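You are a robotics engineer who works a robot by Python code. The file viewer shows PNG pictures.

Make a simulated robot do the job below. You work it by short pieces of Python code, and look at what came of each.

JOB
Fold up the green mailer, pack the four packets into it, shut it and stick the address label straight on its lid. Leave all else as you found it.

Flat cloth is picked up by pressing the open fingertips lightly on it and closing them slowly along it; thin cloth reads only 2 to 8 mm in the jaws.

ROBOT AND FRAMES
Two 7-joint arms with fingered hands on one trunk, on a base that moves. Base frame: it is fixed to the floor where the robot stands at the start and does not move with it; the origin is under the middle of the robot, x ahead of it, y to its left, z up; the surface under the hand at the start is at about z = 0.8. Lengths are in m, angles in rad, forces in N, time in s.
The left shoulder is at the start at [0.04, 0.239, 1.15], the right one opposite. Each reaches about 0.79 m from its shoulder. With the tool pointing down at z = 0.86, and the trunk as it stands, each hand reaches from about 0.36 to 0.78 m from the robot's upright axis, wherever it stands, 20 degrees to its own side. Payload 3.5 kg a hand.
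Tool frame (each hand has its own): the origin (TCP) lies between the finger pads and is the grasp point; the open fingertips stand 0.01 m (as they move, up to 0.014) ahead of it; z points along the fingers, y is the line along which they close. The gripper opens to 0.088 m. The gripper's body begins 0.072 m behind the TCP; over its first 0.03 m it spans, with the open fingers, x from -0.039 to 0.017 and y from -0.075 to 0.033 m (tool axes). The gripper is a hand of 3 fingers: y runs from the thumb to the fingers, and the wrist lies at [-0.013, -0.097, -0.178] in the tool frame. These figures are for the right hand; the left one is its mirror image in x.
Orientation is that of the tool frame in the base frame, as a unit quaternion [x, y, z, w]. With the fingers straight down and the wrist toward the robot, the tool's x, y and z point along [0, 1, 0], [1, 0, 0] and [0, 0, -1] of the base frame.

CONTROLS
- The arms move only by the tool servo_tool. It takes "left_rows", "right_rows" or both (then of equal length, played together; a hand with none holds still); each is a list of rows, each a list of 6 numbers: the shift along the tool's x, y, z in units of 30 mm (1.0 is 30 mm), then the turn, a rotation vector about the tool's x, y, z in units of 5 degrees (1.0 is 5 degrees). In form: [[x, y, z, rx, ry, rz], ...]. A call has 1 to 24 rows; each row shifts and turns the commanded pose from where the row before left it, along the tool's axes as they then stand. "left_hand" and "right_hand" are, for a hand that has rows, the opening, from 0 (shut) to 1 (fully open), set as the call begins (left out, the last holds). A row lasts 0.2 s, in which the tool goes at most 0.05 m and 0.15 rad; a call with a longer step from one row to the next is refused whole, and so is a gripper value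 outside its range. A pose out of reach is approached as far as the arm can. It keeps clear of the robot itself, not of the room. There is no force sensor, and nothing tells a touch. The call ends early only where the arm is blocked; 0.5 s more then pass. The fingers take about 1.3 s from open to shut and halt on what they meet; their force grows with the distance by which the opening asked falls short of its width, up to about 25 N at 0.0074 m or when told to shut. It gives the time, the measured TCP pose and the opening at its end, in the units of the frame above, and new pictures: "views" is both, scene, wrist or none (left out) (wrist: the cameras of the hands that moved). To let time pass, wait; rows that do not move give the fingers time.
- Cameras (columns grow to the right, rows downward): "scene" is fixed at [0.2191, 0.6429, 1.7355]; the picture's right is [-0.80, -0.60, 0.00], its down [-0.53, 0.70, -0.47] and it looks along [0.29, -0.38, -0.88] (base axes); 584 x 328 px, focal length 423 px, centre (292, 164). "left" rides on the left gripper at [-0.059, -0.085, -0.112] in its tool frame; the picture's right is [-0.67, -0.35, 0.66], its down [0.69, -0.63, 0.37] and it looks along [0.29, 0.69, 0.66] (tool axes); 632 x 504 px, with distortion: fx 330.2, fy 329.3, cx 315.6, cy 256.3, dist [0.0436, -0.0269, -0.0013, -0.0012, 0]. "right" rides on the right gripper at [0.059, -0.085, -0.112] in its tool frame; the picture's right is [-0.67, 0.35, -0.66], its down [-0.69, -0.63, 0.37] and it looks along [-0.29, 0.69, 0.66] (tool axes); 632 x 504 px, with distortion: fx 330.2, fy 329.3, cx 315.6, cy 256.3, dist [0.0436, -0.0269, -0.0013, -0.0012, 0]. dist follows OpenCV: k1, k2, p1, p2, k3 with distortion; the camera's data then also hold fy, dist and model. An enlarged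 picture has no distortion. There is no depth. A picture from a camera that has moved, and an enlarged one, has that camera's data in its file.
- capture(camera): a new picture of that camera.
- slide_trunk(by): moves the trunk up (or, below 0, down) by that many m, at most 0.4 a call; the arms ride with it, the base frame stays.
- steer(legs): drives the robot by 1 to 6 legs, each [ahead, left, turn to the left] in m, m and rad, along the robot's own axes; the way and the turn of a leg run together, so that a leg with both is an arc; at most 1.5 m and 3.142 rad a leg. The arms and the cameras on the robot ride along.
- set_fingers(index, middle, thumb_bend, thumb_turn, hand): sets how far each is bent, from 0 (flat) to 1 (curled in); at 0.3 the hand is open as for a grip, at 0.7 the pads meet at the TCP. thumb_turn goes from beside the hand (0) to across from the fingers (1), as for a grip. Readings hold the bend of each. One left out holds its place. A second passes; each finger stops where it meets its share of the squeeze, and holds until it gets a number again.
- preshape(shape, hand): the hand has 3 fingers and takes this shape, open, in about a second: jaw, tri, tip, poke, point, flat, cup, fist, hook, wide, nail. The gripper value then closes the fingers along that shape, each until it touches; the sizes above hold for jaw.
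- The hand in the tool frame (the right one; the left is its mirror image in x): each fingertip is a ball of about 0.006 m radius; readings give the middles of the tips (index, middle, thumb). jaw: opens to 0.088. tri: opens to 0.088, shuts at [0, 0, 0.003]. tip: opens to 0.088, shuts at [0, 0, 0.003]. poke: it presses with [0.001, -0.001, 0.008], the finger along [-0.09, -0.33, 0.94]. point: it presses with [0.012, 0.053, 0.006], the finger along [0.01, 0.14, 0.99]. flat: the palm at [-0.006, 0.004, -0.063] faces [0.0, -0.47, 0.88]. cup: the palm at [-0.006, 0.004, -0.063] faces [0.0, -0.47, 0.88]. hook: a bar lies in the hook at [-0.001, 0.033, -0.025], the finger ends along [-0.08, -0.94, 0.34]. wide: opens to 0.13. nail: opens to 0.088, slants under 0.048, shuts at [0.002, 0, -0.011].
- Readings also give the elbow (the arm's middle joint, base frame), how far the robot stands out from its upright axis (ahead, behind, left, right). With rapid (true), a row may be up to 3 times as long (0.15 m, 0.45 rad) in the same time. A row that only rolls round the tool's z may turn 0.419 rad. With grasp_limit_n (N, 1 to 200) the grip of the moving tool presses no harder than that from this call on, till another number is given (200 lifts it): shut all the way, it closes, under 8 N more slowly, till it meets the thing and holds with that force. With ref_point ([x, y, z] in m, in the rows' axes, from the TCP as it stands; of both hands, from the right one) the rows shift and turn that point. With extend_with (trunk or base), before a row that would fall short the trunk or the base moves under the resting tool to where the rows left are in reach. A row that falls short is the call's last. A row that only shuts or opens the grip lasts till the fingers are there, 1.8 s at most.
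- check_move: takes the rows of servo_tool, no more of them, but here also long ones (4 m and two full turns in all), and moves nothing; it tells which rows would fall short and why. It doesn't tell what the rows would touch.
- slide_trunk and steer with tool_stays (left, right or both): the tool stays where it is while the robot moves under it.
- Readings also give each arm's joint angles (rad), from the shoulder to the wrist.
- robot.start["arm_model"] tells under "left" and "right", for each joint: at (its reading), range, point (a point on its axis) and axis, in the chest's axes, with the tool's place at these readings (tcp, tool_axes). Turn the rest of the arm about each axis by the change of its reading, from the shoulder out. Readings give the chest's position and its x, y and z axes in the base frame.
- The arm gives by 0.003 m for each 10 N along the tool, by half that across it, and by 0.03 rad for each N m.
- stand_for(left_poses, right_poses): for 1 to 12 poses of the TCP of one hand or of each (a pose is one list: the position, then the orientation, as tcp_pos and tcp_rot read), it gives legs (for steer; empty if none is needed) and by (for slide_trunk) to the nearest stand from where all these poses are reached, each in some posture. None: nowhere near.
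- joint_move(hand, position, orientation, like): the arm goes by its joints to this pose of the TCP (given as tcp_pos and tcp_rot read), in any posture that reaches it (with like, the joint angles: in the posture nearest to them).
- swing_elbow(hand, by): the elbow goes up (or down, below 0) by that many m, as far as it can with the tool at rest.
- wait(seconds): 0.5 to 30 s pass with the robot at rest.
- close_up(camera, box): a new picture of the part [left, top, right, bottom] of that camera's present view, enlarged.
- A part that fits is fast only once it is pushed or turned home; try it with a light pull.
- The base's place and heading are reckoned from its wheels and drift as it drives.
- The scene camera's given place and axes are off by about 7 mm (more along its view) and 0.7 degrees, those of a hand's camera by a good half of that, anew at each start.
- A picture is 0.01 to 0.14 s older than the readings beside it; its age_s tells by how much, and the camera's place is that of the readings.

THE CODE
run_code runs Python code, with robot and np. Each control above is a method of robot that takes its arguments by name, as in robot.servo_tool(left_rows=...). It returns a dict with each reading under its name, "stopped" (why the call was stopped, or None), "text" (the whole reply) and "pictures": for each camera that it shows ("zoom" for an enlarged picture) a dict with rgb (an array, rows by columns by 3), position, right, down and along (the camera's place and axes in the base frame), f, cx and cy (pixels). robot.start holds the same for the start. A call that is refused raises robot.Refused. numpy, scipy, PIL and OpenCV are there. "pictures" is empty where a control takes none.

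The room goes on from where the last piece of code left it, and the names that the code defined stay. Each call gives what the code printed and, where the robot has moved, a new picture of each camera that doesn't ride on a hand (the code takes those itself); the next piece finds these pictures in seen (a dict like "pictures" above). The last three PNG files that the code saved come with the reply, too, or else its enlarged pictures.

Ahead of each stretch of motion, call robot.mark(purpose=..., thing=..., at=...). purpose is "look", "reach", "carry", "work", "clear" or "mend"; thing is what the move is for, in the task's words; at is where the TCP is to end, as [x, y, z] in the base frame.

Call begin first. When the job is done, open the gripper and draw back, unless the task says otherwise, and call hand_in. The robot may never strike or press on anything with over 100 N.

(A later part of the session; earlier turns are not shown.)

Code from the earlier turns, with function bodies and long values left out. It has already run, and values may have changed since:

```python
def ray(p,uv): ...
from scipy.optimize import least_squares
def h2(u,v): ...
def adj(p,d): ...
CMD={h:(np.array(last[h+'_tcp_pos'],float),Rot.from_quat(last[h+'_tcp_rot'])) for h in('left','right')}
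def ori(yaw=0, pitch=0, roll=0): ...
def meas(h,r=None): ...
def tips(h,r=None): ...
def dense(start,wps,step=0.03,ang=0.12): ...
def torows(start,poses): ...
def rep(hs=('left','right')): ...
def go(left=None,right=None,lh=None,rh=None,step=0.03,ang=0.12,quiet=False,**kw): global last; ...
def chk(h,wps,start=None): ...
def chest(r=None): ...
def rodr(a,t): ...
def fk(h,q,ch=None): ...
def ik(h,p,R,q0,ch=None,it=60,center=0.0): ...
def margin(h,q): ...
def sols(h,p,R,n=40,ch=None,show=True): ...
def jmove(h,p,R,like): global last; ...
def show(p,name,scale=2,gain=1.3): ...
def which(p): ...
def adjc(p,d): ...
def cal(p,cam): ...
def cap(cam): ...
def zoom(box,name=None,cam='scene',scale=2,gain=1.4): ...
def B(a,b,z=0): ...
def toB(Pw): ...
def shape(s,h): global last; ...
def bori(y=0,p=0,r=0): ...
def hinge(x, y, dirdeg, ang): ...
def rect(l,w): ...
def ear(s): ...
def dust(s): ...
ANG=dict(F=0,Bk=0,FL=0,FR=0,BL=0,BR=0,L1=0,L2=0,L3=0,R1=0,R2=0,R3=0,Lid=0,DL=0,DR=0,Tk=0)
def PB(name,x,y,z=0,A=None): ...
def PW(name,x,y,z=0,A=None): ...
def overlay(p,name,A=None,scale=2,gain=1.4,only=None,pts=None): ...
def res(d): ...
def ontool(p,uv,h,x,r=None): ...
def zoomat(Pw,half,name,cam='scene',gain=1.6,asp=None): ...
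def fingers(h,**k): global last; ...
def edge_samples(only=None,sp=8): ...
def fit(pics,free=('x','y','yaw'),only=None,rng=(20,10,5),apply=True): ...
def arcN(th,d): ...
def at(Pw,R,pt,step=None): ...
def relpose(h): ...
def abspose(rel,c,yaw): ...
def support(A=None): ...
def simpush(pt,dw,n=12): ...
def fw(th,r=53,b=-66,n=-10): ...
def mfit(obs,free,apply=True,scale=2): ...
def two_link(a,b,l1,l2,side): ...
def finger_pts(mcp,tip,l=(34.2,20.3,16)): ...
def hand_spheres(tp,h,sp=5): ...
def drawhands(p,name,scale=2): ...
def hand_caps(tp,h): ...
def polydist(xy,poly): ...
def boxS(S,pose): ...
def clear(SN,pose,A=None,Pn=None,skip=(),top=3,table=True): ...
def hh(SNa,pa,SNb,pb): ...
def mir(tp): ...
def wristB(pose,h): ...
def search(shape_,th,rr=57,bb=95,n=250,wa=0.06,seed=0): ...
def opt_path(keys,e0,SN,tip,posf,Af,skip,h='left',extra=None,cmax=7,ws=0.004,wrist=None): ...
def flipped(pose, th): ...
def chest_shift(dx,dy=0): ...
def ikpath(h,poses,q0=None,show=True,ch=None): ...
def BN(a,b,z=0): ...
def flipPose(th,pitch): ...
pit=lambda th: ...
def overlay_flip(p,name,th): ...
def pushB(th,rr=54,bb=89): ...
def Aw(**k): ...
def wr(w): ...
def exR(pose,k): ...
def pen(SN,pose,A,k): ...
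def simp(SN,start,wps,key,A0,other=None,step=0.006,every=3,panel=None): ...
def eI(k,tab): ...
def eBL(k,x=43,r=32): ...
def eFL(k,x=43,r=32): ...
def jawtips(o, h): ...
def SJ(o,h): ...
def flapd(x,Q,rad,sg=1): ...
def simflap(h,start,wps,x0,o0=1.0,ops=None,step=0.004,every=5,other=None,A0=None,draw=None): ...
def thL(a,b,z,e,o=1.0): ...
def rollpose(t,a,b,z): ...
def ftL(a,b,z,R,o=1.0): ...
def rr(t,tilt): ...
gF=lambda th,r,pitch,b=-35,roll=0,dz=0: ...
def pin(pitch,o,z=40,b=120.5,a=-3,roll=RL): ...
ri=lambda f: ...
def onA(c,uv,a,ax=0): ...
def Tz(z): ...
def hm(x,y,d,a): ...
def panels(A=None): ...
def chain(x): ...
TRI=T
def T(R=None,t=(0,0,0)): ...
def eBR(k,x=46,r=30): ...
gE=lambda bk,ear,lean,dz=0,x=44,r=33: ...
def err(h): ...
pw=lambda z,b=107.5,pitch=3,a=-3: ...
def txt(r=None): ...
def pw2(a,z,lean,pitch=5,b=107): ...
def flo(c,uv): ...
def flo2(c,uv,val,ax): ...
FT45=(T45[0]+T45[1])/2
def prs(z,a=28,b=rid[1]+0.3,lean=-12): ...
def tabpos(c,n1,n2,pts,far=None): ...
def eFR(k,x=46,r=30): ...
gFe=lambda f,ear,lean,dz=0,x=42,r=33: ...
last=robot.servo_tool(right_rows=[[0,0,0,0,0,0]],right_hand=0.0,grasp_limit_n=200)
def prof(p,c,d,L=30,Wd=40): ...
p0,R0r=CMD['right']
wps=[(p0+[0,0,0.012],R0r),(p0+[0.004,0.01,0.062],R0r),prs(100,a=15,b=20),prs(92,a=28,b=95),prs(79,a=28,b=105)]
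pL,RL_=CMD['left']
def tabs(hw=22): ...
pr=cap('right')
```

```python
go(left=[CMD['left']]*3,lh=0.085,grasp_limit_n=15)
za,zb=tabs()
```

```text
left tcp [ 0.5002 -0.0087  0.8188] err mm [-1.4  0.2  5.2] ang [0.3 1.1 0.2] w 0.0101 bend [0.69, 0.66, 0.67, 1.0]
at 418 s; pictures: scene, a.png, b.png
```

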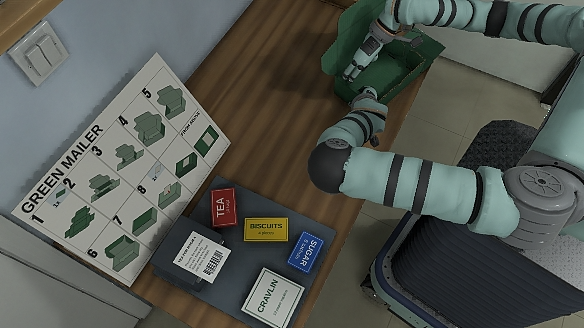

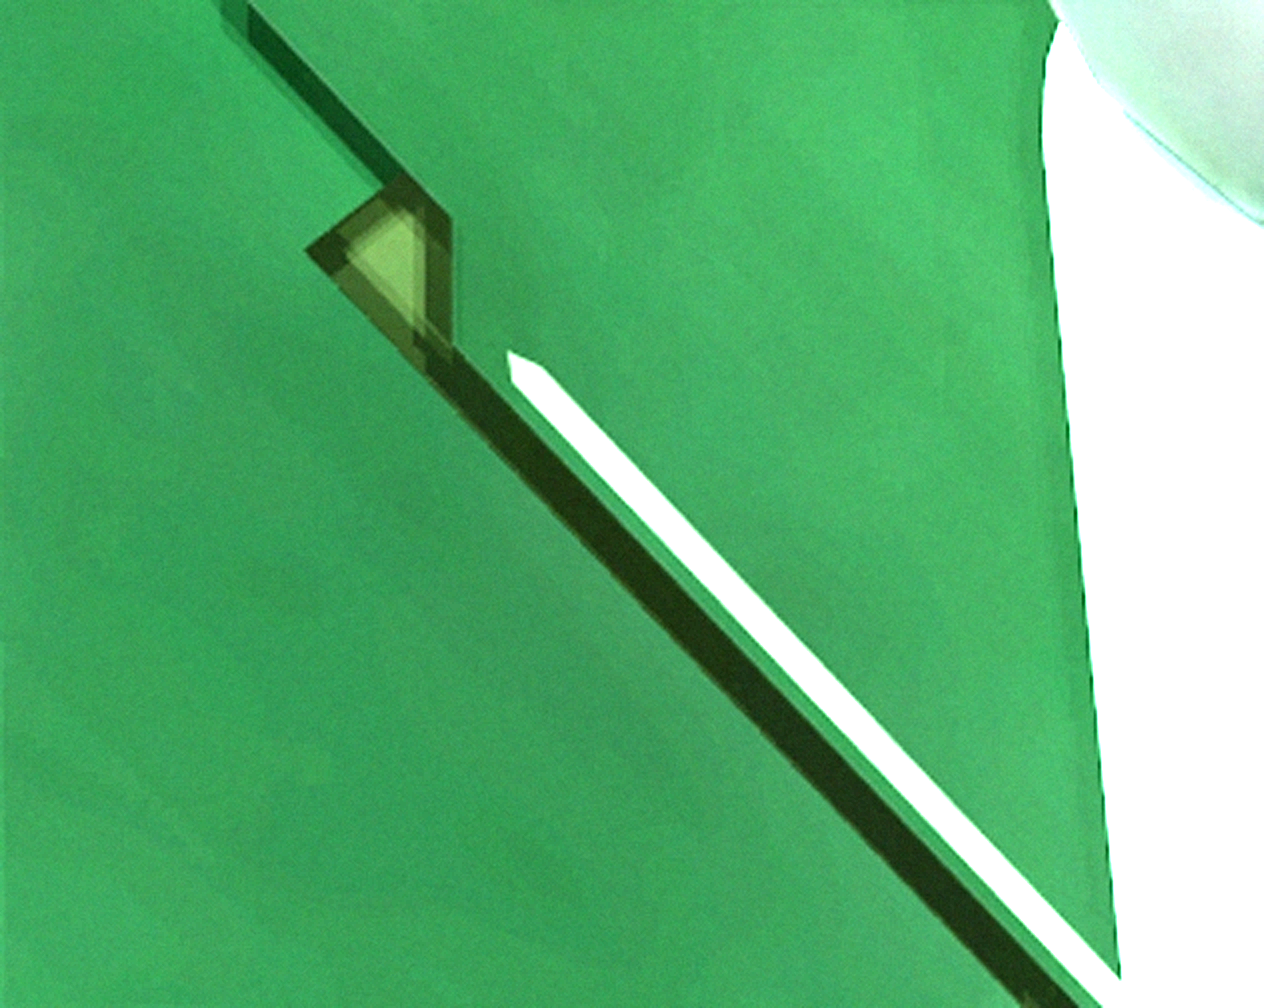

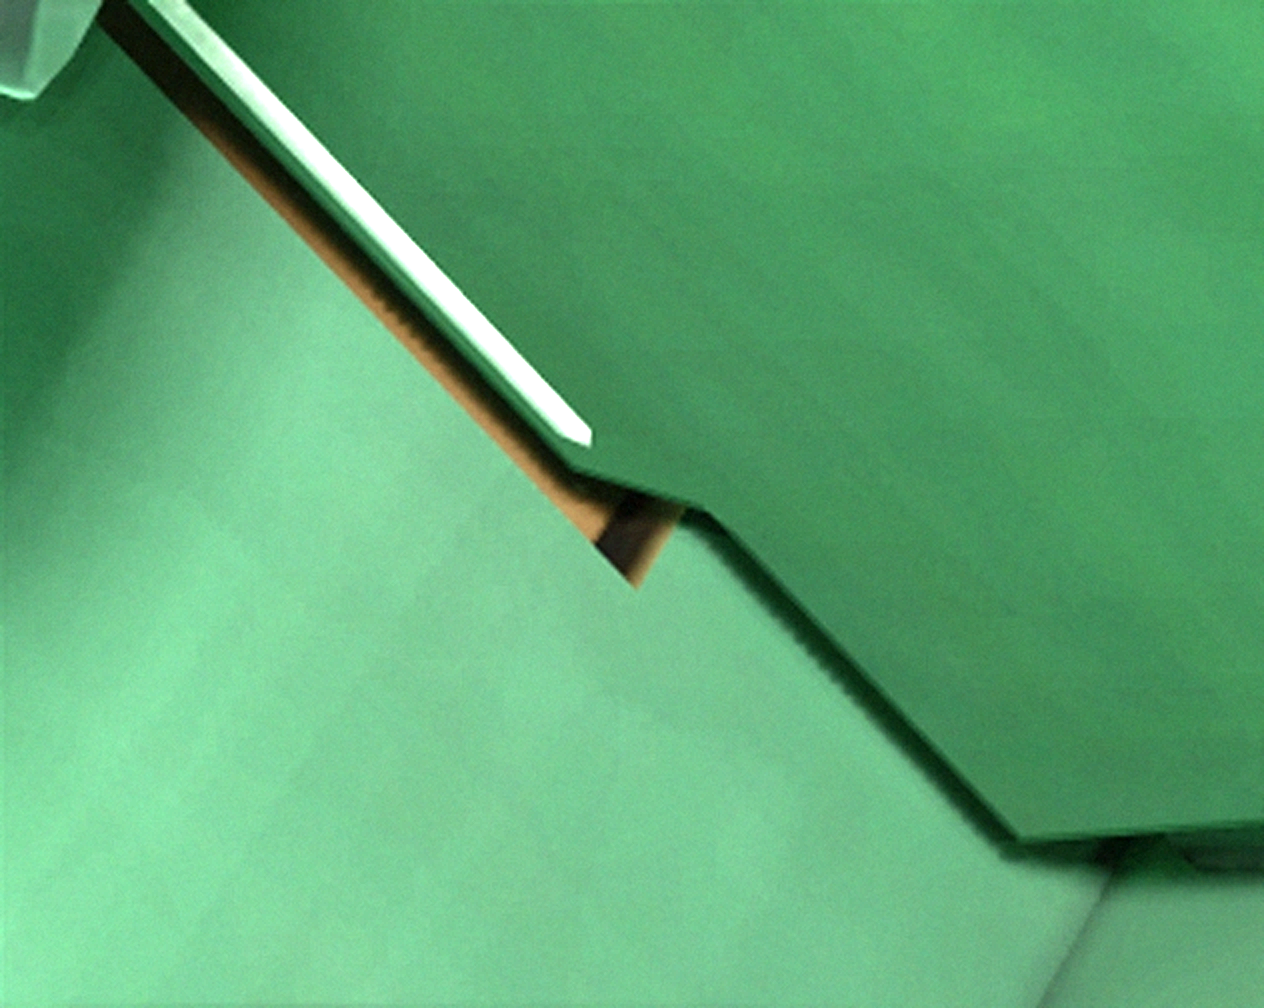

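```python
zr=zoom([290,270,380,360],'a.png','right',gain=2.5)
pl=cap('left'); show(pl,'l.png',gain=1.8)
zl=zoom([150,340,270,440],'b.png','left',gain=2.0)
print(toB(zr['position']),toB(zl['position']))
```

```text
[-61.2755  -2.4917 178.4219] [-128.4549  185.8063   60.5635]
at 418 s; pictures: a.png, l.png, b.png
```

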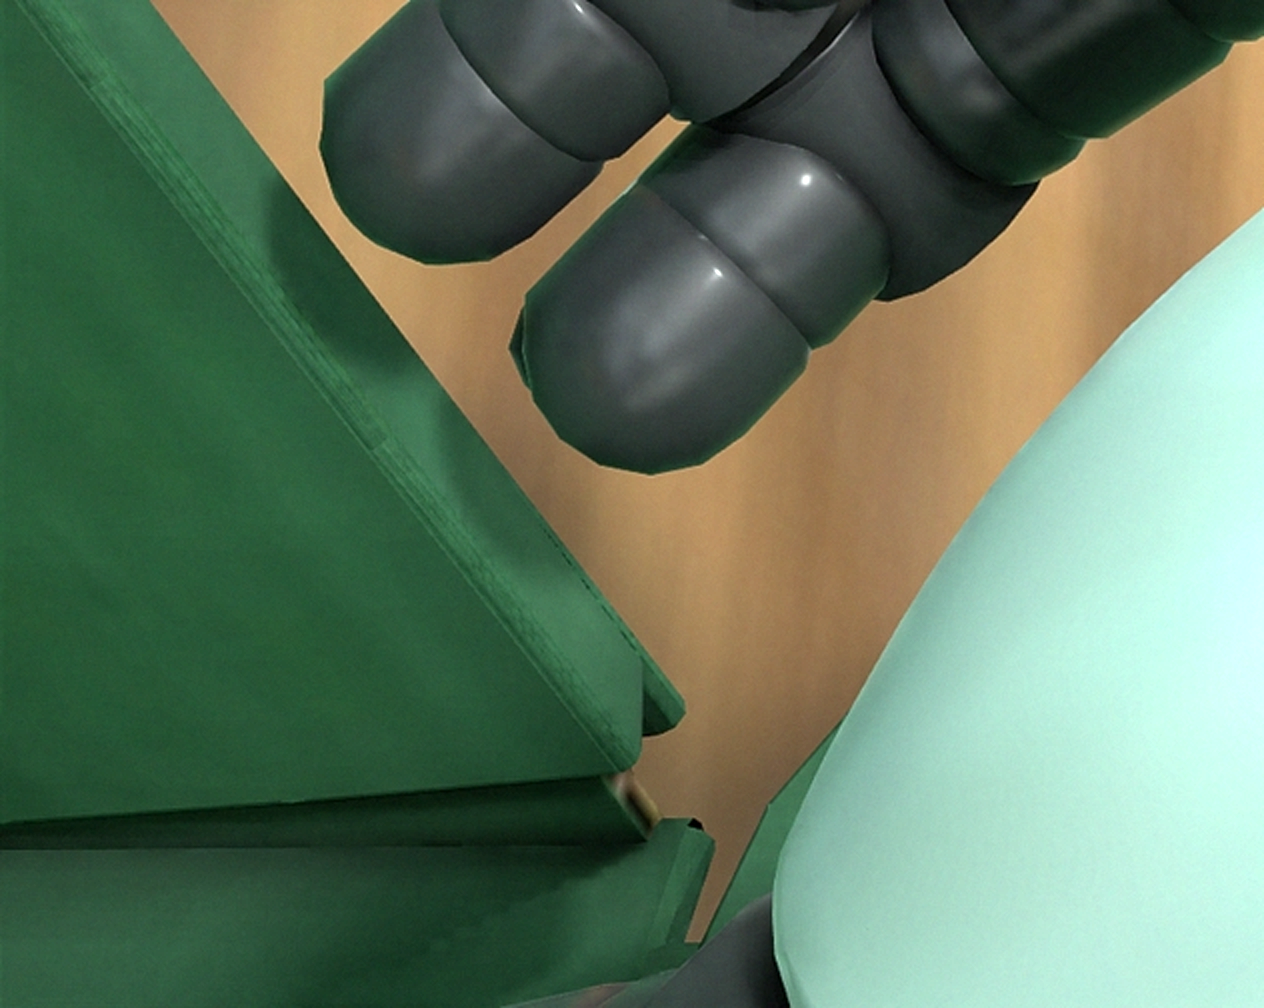

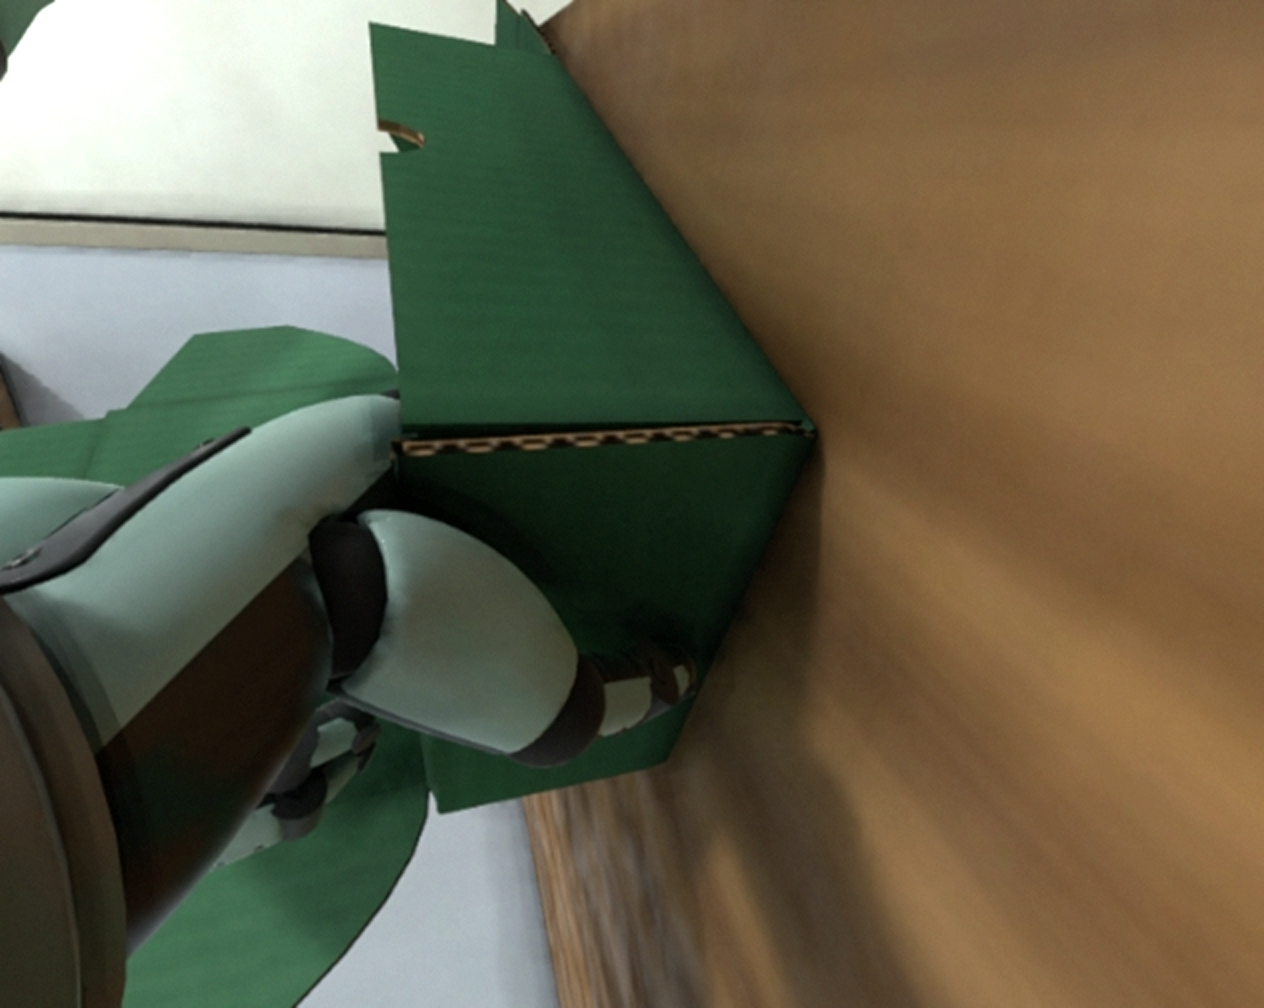

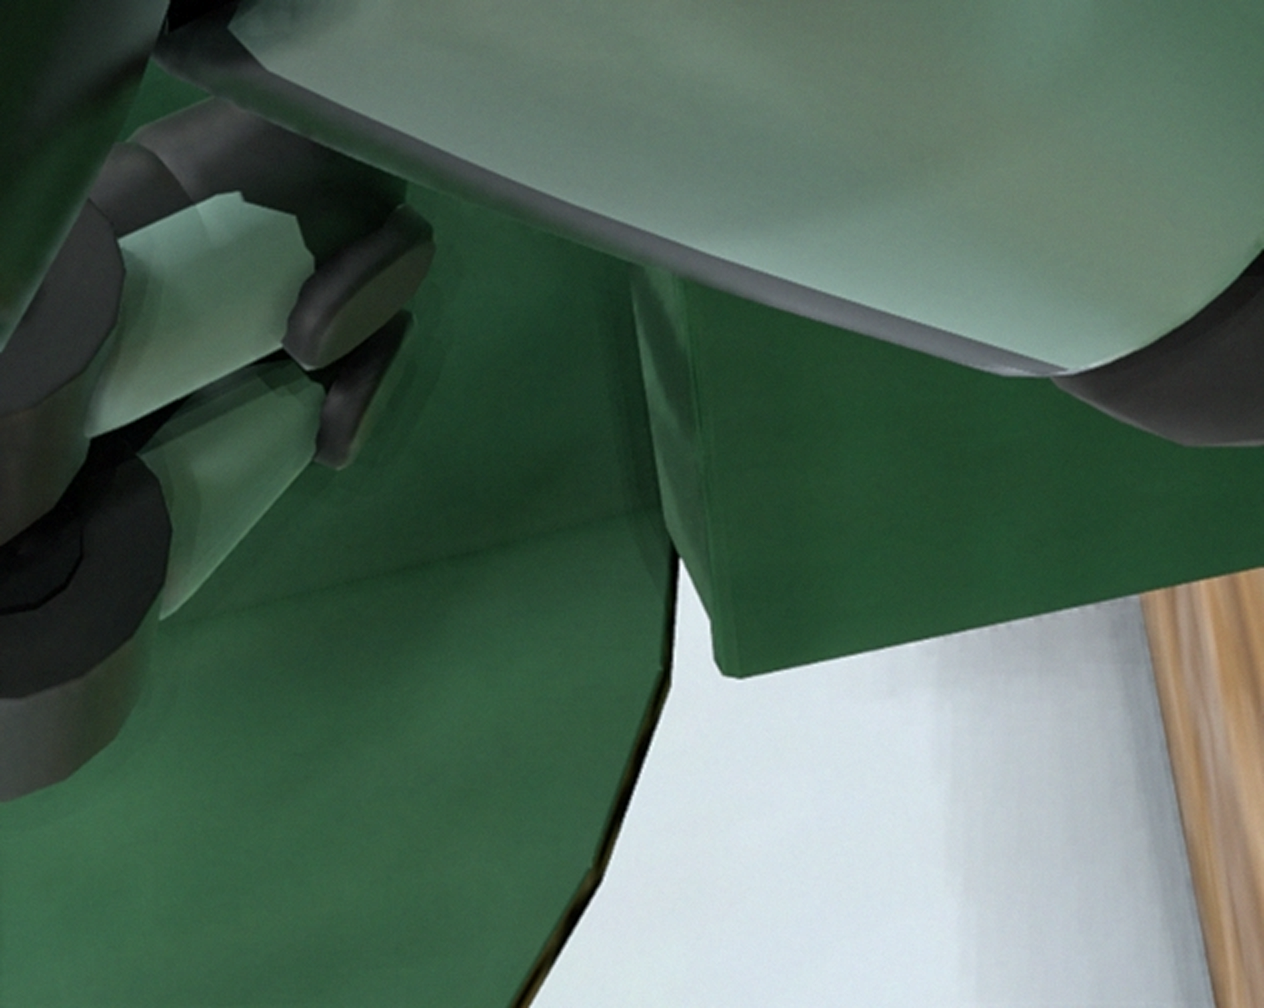

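```python
def tabsolve(za,na,ta,zb,nb,tb):
    Na,Nb=flo2(za,na,0,2),flo2(zb,nb,0,2); ex=(Nb-Na)/np.linalg.norm(Nb-Na); ey=np.array([-ex[1],ex[0],0]); 
    if ey[1]*Na[1]<0: ey=-ey
    def res(x):
        d,z,e=x; r=[]
        for c,N,u,s in((za,Na,ta,1),(zb,Nb,tb,-1)):
            o=toB(c['position']); dd=toB(c['position']+ray(c,h2(*u))[0])-o; dd/=np.linalg.norm(dd)
            r+=list(np.cross(N+s*e*ex+d*ey+[0,0,z]-o,dd))
        return r
    s=least_squares(res,[1,0,3]); print('slot corners',Na.round(2),Nb.round(2),'d,z,e',s.x.round(2),'res',np.abs(s.fun).max().round(3))
tabsolve(za,(305,249),(452,343),zb,(636,588),(572,468))
tabsolve(za,(305,249),(452,218),zb,(636,588),(708,511))
tabsolve(za,(305,249),(508,350),zb,(636,588),(591,445))
print(TRI((zr,(683,712)),(zl,(722,672))))
print(TRI((zr,(632,762)),(zl,(670,530))))
print(tips('right'))
```

```text
slot corners [-49.54 101.84   0.  ] [ 44.46 101.53   0.  ] d,z,e [ 1.11 -0.35  2.96] res 0.017
slot corners [-49.54 101.84   0.  ] [ 44.46 101.53   0.  ] d,z,e [1.15 2.61 1.  ] res 0.002
slot corners [-49.54 101.84   0.  ] [ 44.46 101.53   0.  ] d,z,e [1.13 0.91 3.59] res 0.015
(array([ 64.6, 113.7,  63.5]), array([1.1, 1.1]))
(array([ 60.4, 107. ,  65.4]), array([1.4, 1.4]))
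[[ 0.5206 -0.0151  0.885 ]
 [ 0.5341 -0.0167  0.8876]
 [ 0.518  -0.0668  0.8854]]
at 418 s; pictures: none, as the robot has not moved
```

```python
print([toB(t).round(1) for t in tips('right')])
robot.mark(purpose='work',thing='top of the left side wall of the mailer: press down',at=[float(v) for v in prs(70,28,104.5)[0]])
go(left=[CMD['left']]*2,lh=0.085,grasp_limit_n=3,quiet=True)
go(right=[prs(72,28,104.3),prs(65,28,104.3)],step=0.004)
print([toB(t).round(1) for t in tips('right')]); rep()
za,zb=tabs()
zr=zoom([290,270,380,360],'r.png','right',gain=2.5)
```

```text
[array([ 19.6, 105.7,  83.2]), array([ 33.1, 106.1,  85.8]), array([24.7, 54.2, 83.6])]
right tcp [ 0.5204 -0.0396  0.88  ] err mm [-1.4  3.3  8. ] ang [ 0.9  0.1 -0. ] w 0.0379 bend [0.53, 0.52, 0.54, 1.0]
[array([ 19.9, 104.7,  75. ]), array([ 32.2, 106.8,  77.7]), array([23.6, 54.9, 74.9])]
left tcp [ 0.4999 -0.0093  0.8184] err mm [-1.7 -0.4  4.8] ang [0.1 0.8 0.1] w 0.0093 bend [0.67, 0.65, 0.66, 1.0]
right tcp [ 0.5204 -0.0396  0.88  ] err mm [-1.4  3.3  8. ] ang [ 0.9  0.1 -0. ] w 0.0379 bend [0.53, 0.52, 0.54, 1.0]
at 420 s; pictures: scene, a.png, b.png, r.png
```

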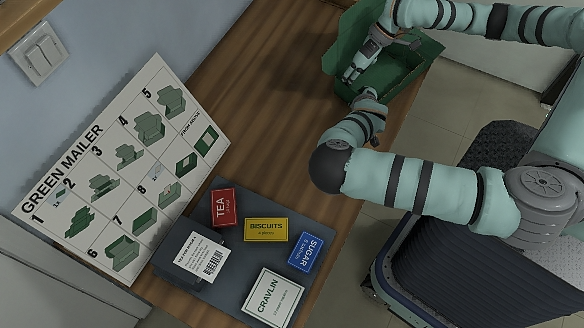

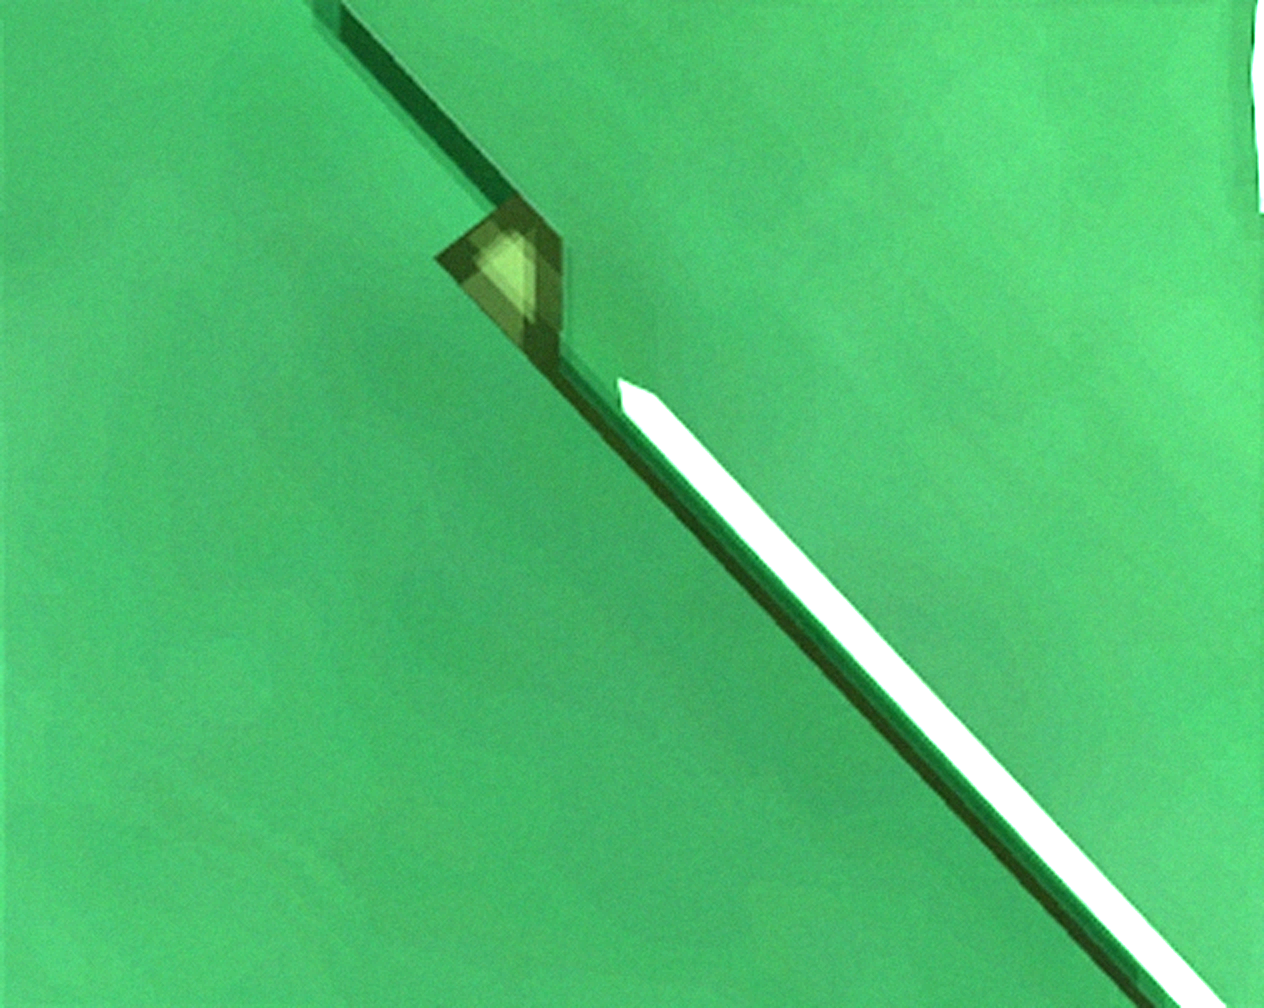

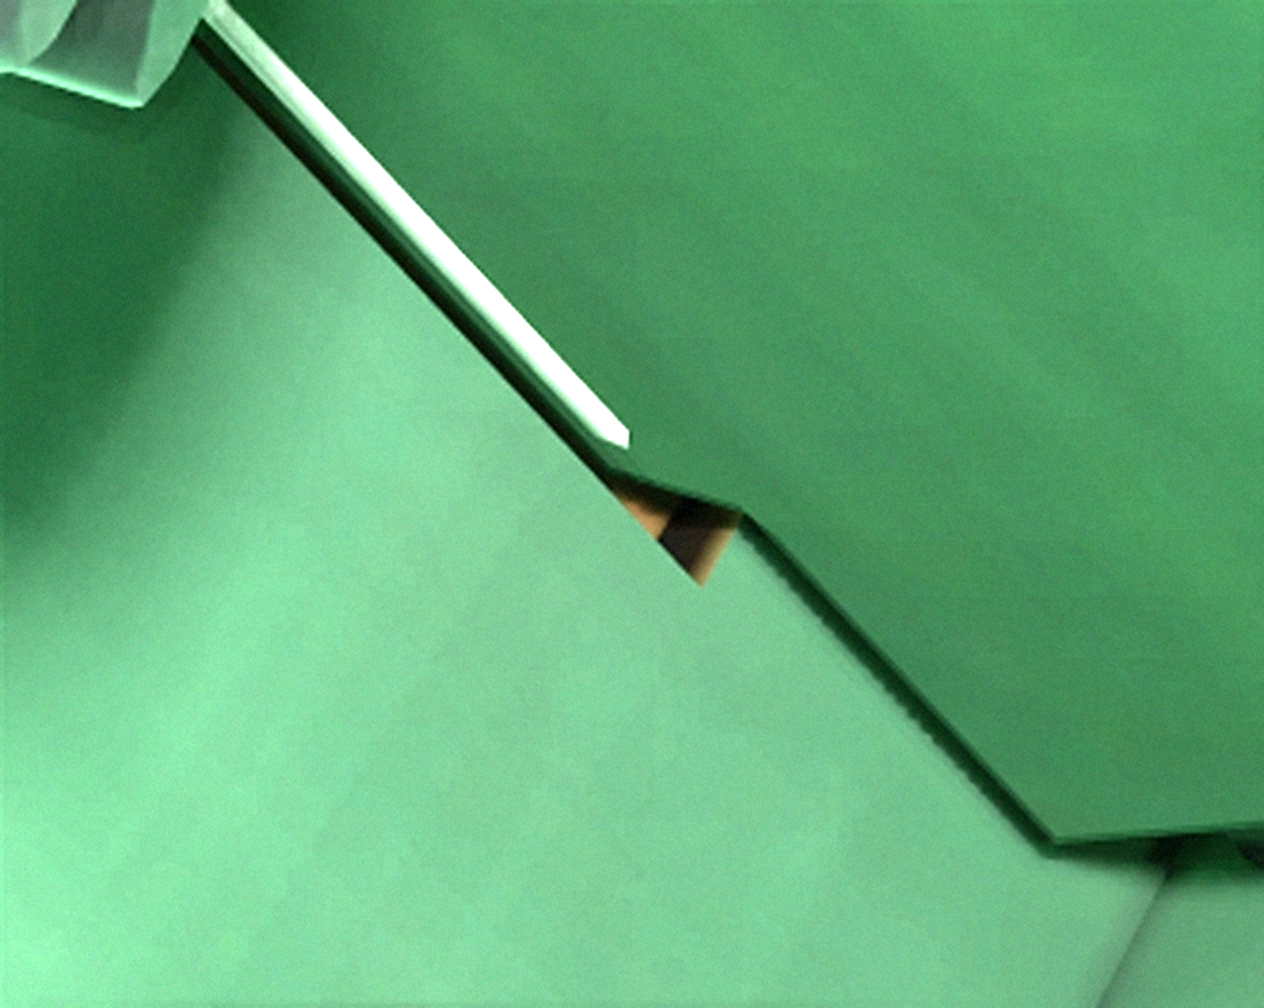

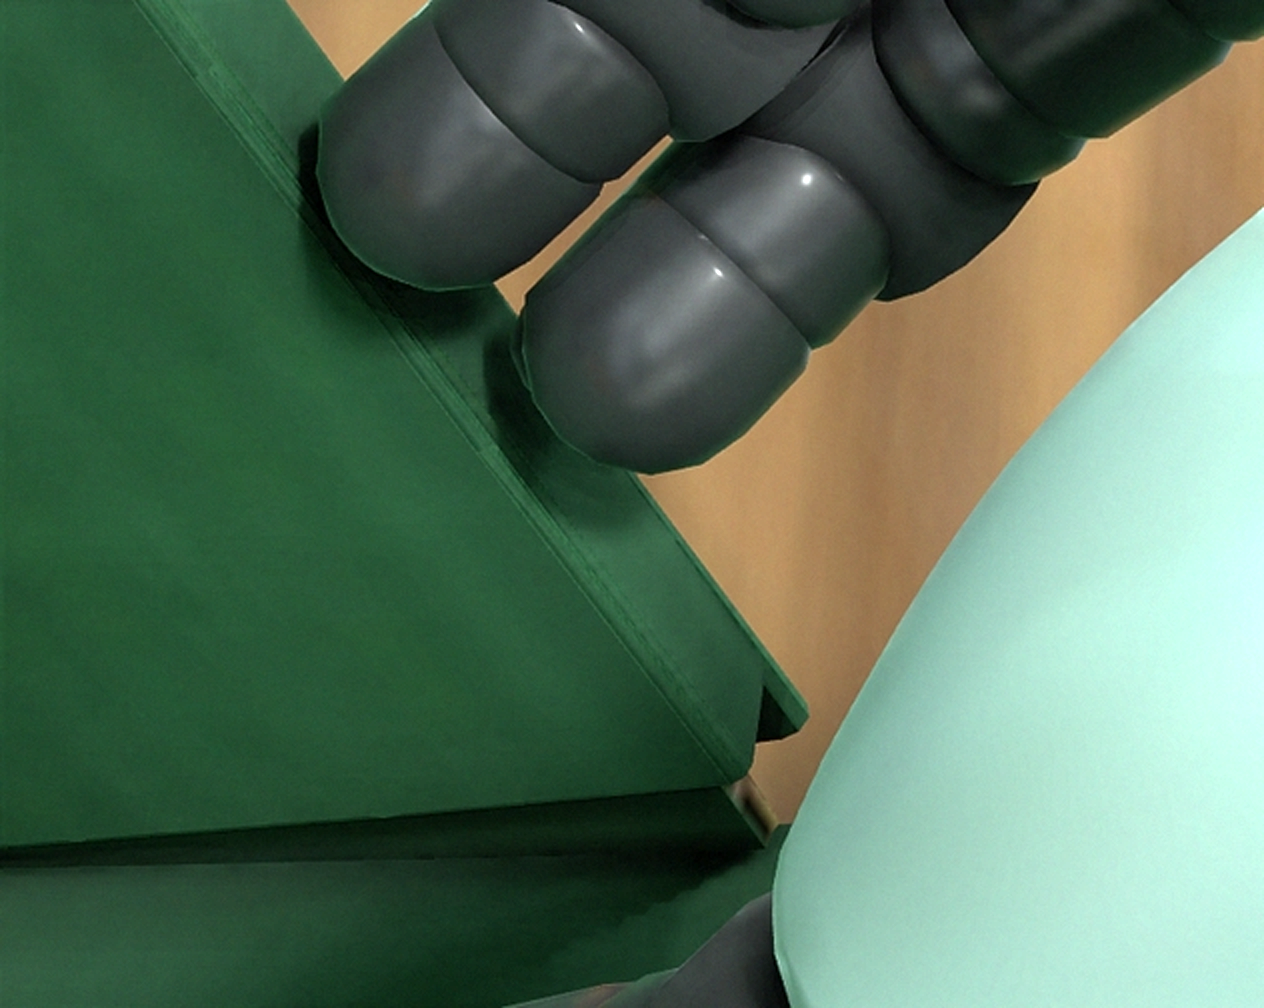

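```python
tabsolve(za,(435,258),(562,239),zb,(700,587),(741,511))
tabsolve(za,(435,258),(618,378),zb,(700,587),(629,447))
print(last['right_fingertips'], last['text'][:1500])
```

```text
slot corners [-47.87 103.43   0.  ] [ 46.33 102.89   0.  ] d,z,e [1.25 1.44 0.98] res 0.023
slot corners [-47.87 103.43   0.  ] [ 46.33 102.89   0.  ] d,z,e [ 1.13 -0.04  3.57] res 0.03
[[0.0038, 0.0232, 0.0028], [-0.0088, 0.0253, 0.0027], [0.0, -0.0266, 0.003]] t: 419.8
left_tcp_pos: [0.4999, -0.0093, 0.8184]
left_tcp_rot: [0.944, -0.002, 0.326, 0.046]
left_gripper_width: 0.0093
left_shape: jaw
left_bend: [0.67, 0.65, 0.66, 1.0]
left_fingertips: [[-0.005, 0.0099, 0.0029], [0.0087, 0.0113, 0.0034], [0.0, -0.0086, 0.0025]]
left_joint angles: [1.496, 0.721, -1.827, 1.815, 0.113, -0.513, 0.915]
left_elbow: [0.358, 0.3373, 1.1177]
right_tcp_pos: [0.5204, -0.0396, 0.88]
right_tcp_rot: [0.075, 0.992, 0.0, 0.103]
right_gripper_width: 0.0379
right_shape: jaw
right_bend: [0.53, 0.52, 0.54, 1.0]
right_fingertips: [[0.0038, 0.0232, 0.0028], [-0.0088, 0.0253, 0.0027], [0.0, -0.0266, 0.003]]
right_joint angles: [0.909, 0.529, -0.616, 1.672, 1.513, -1.489, -0.148]
right_elbow: [0.294, -0.3378, 0.9722]
right joints allow a turn about the tool's z of: [1.92, -4.014]
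trunk travel left (down, up): [-0.225, 0.23]
robot x, y, heading: [-0.0025, 0.0029, 0.002]
stands out: [0.544, 0.23, 0.406, 0.411]
chest position: [0.0133, 0.0007, 1.1479]
chest axes: [[0.9901, 0.0, -0.1402], [0.0, 1.0, 0.0003], [0.1402, -0.0003, 0.9901]]
at 420 s; pictures: none, as the robot has not moved
```

```python
go(right=[prs(61.5,28,104.0)],step=0.004)
za,zb=tabs()
```

```text
right tcp [ 0.5204 -0.0397  0.8798] err mm [-1.4  3.5 11.3] ang [ 1.1 -0.1  0.1] w 0.0385 bend [0.53, 0.52, 0.54, 1.0]
at 420 s; pictures: scene, a.png, b.png
```

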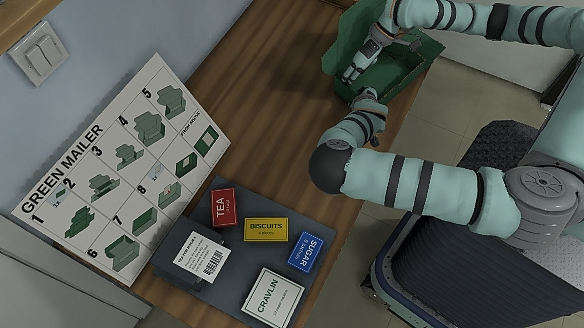

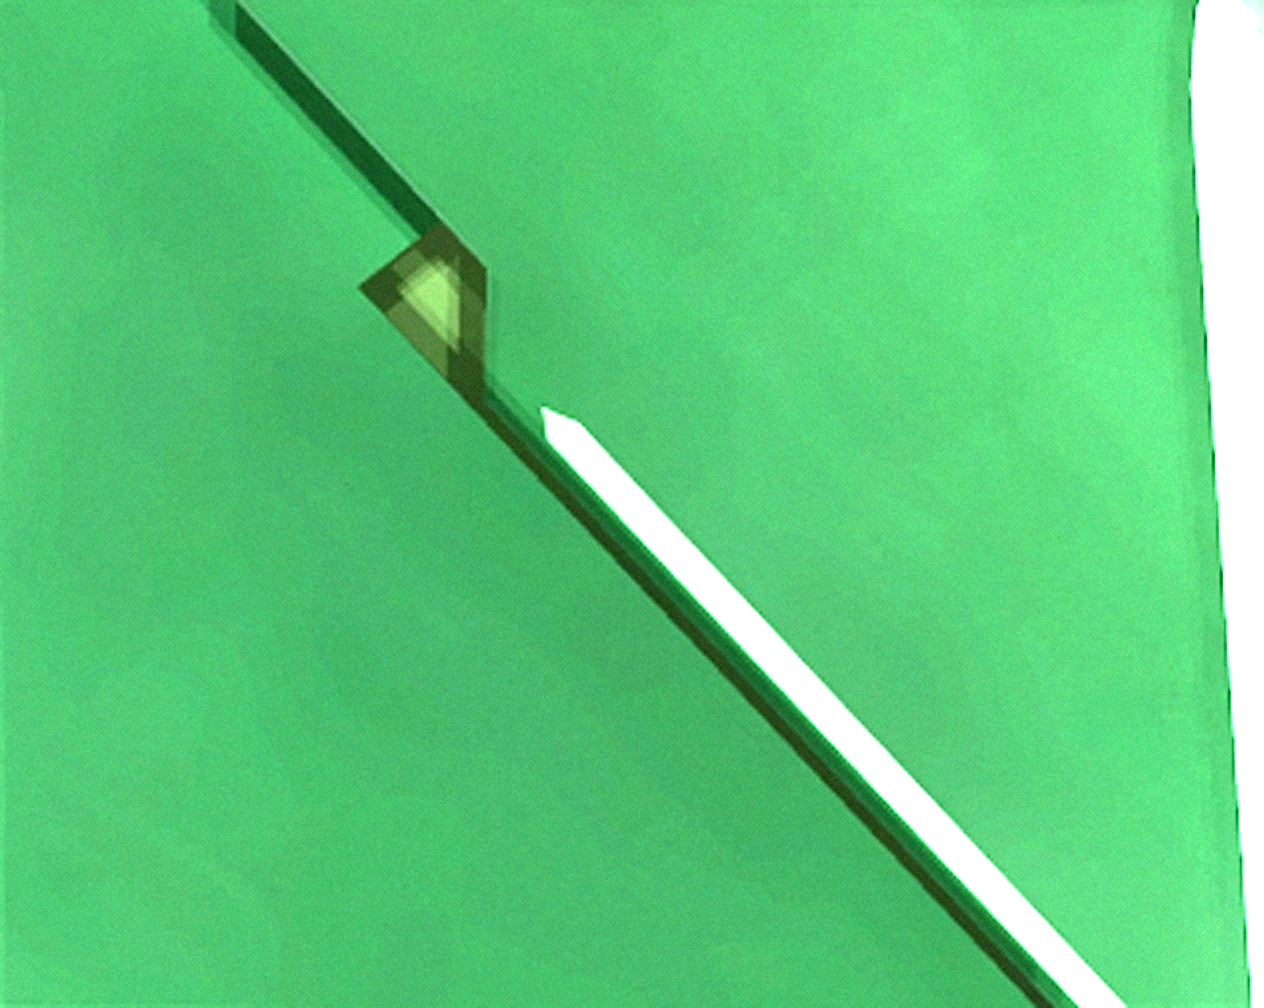

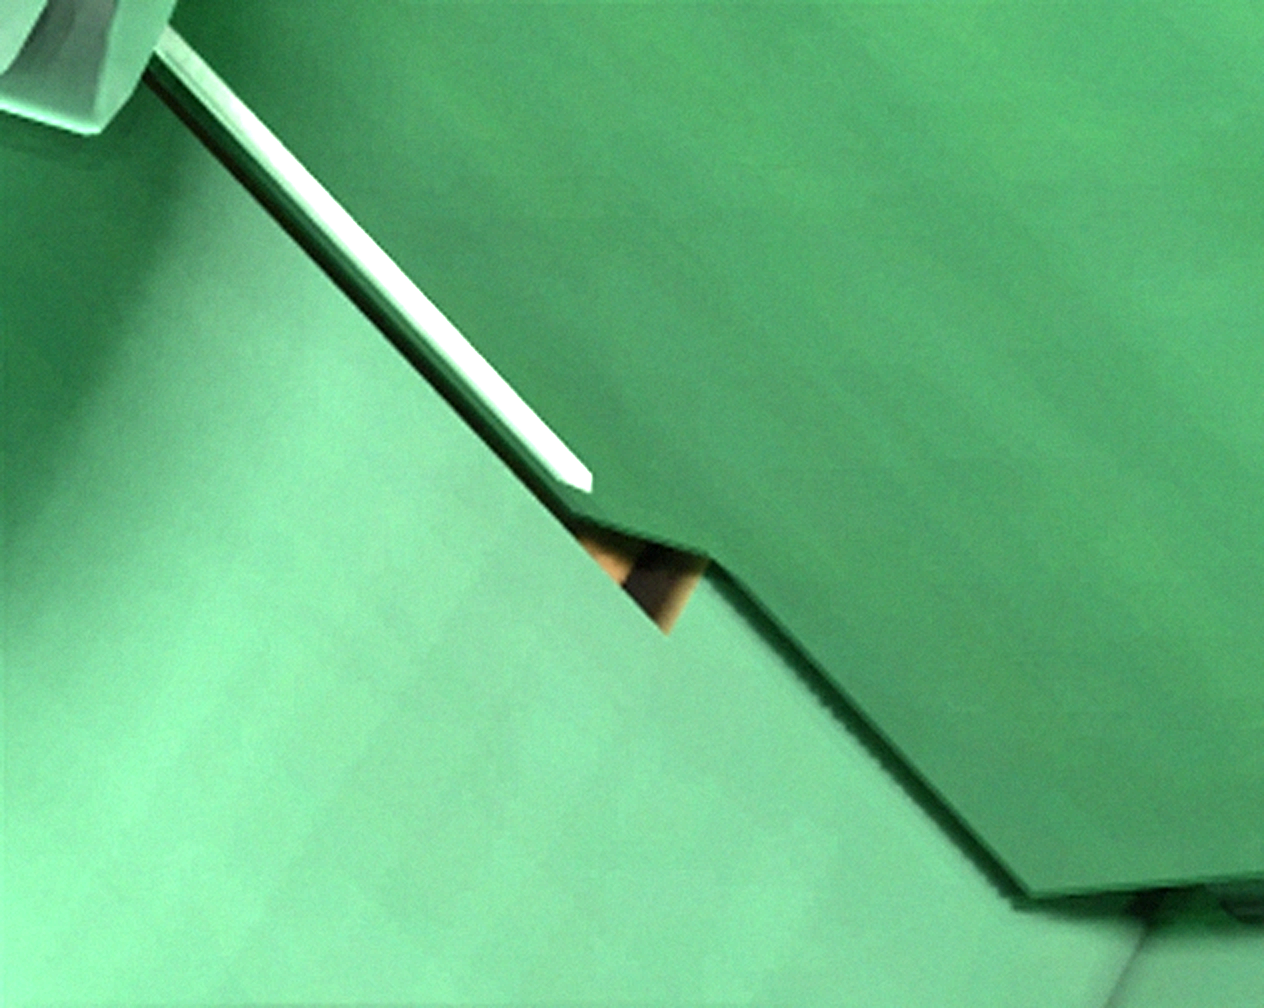

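```python
robot.mark(purpose='clear',thing='left side wall of the mailer: let go and check that the tabs hold',at=[float(v) for v in prs(82,28,102)[0]])
go(left=[CMD['left']]*3,right=[prs(72,28,104),prs(82,28,102)],lh=0.2,step=0.01)
za,zb=tabs()
zr=zoom([290,270,380,360],'r.png','right',gain=2.5)
```

```text
left tcp [ 0.5002 -0.0094  0.8183] err mm [-1.4 -0.5  4.7] ang [0.2 1.  0.2] w 0.0178 bend [0.63, 0.62, 0.62, 1.0]
right tcp [ 0.5229 -0.0437  0.8899] err mm [1.4 1.4 0.9] ang [0.2 0.4 0.1] w 0.0384 bend [0.52, 0.52, 0.54, 1.0]
at 421 s; pictures: scene, a.png, b.png, r.png
```

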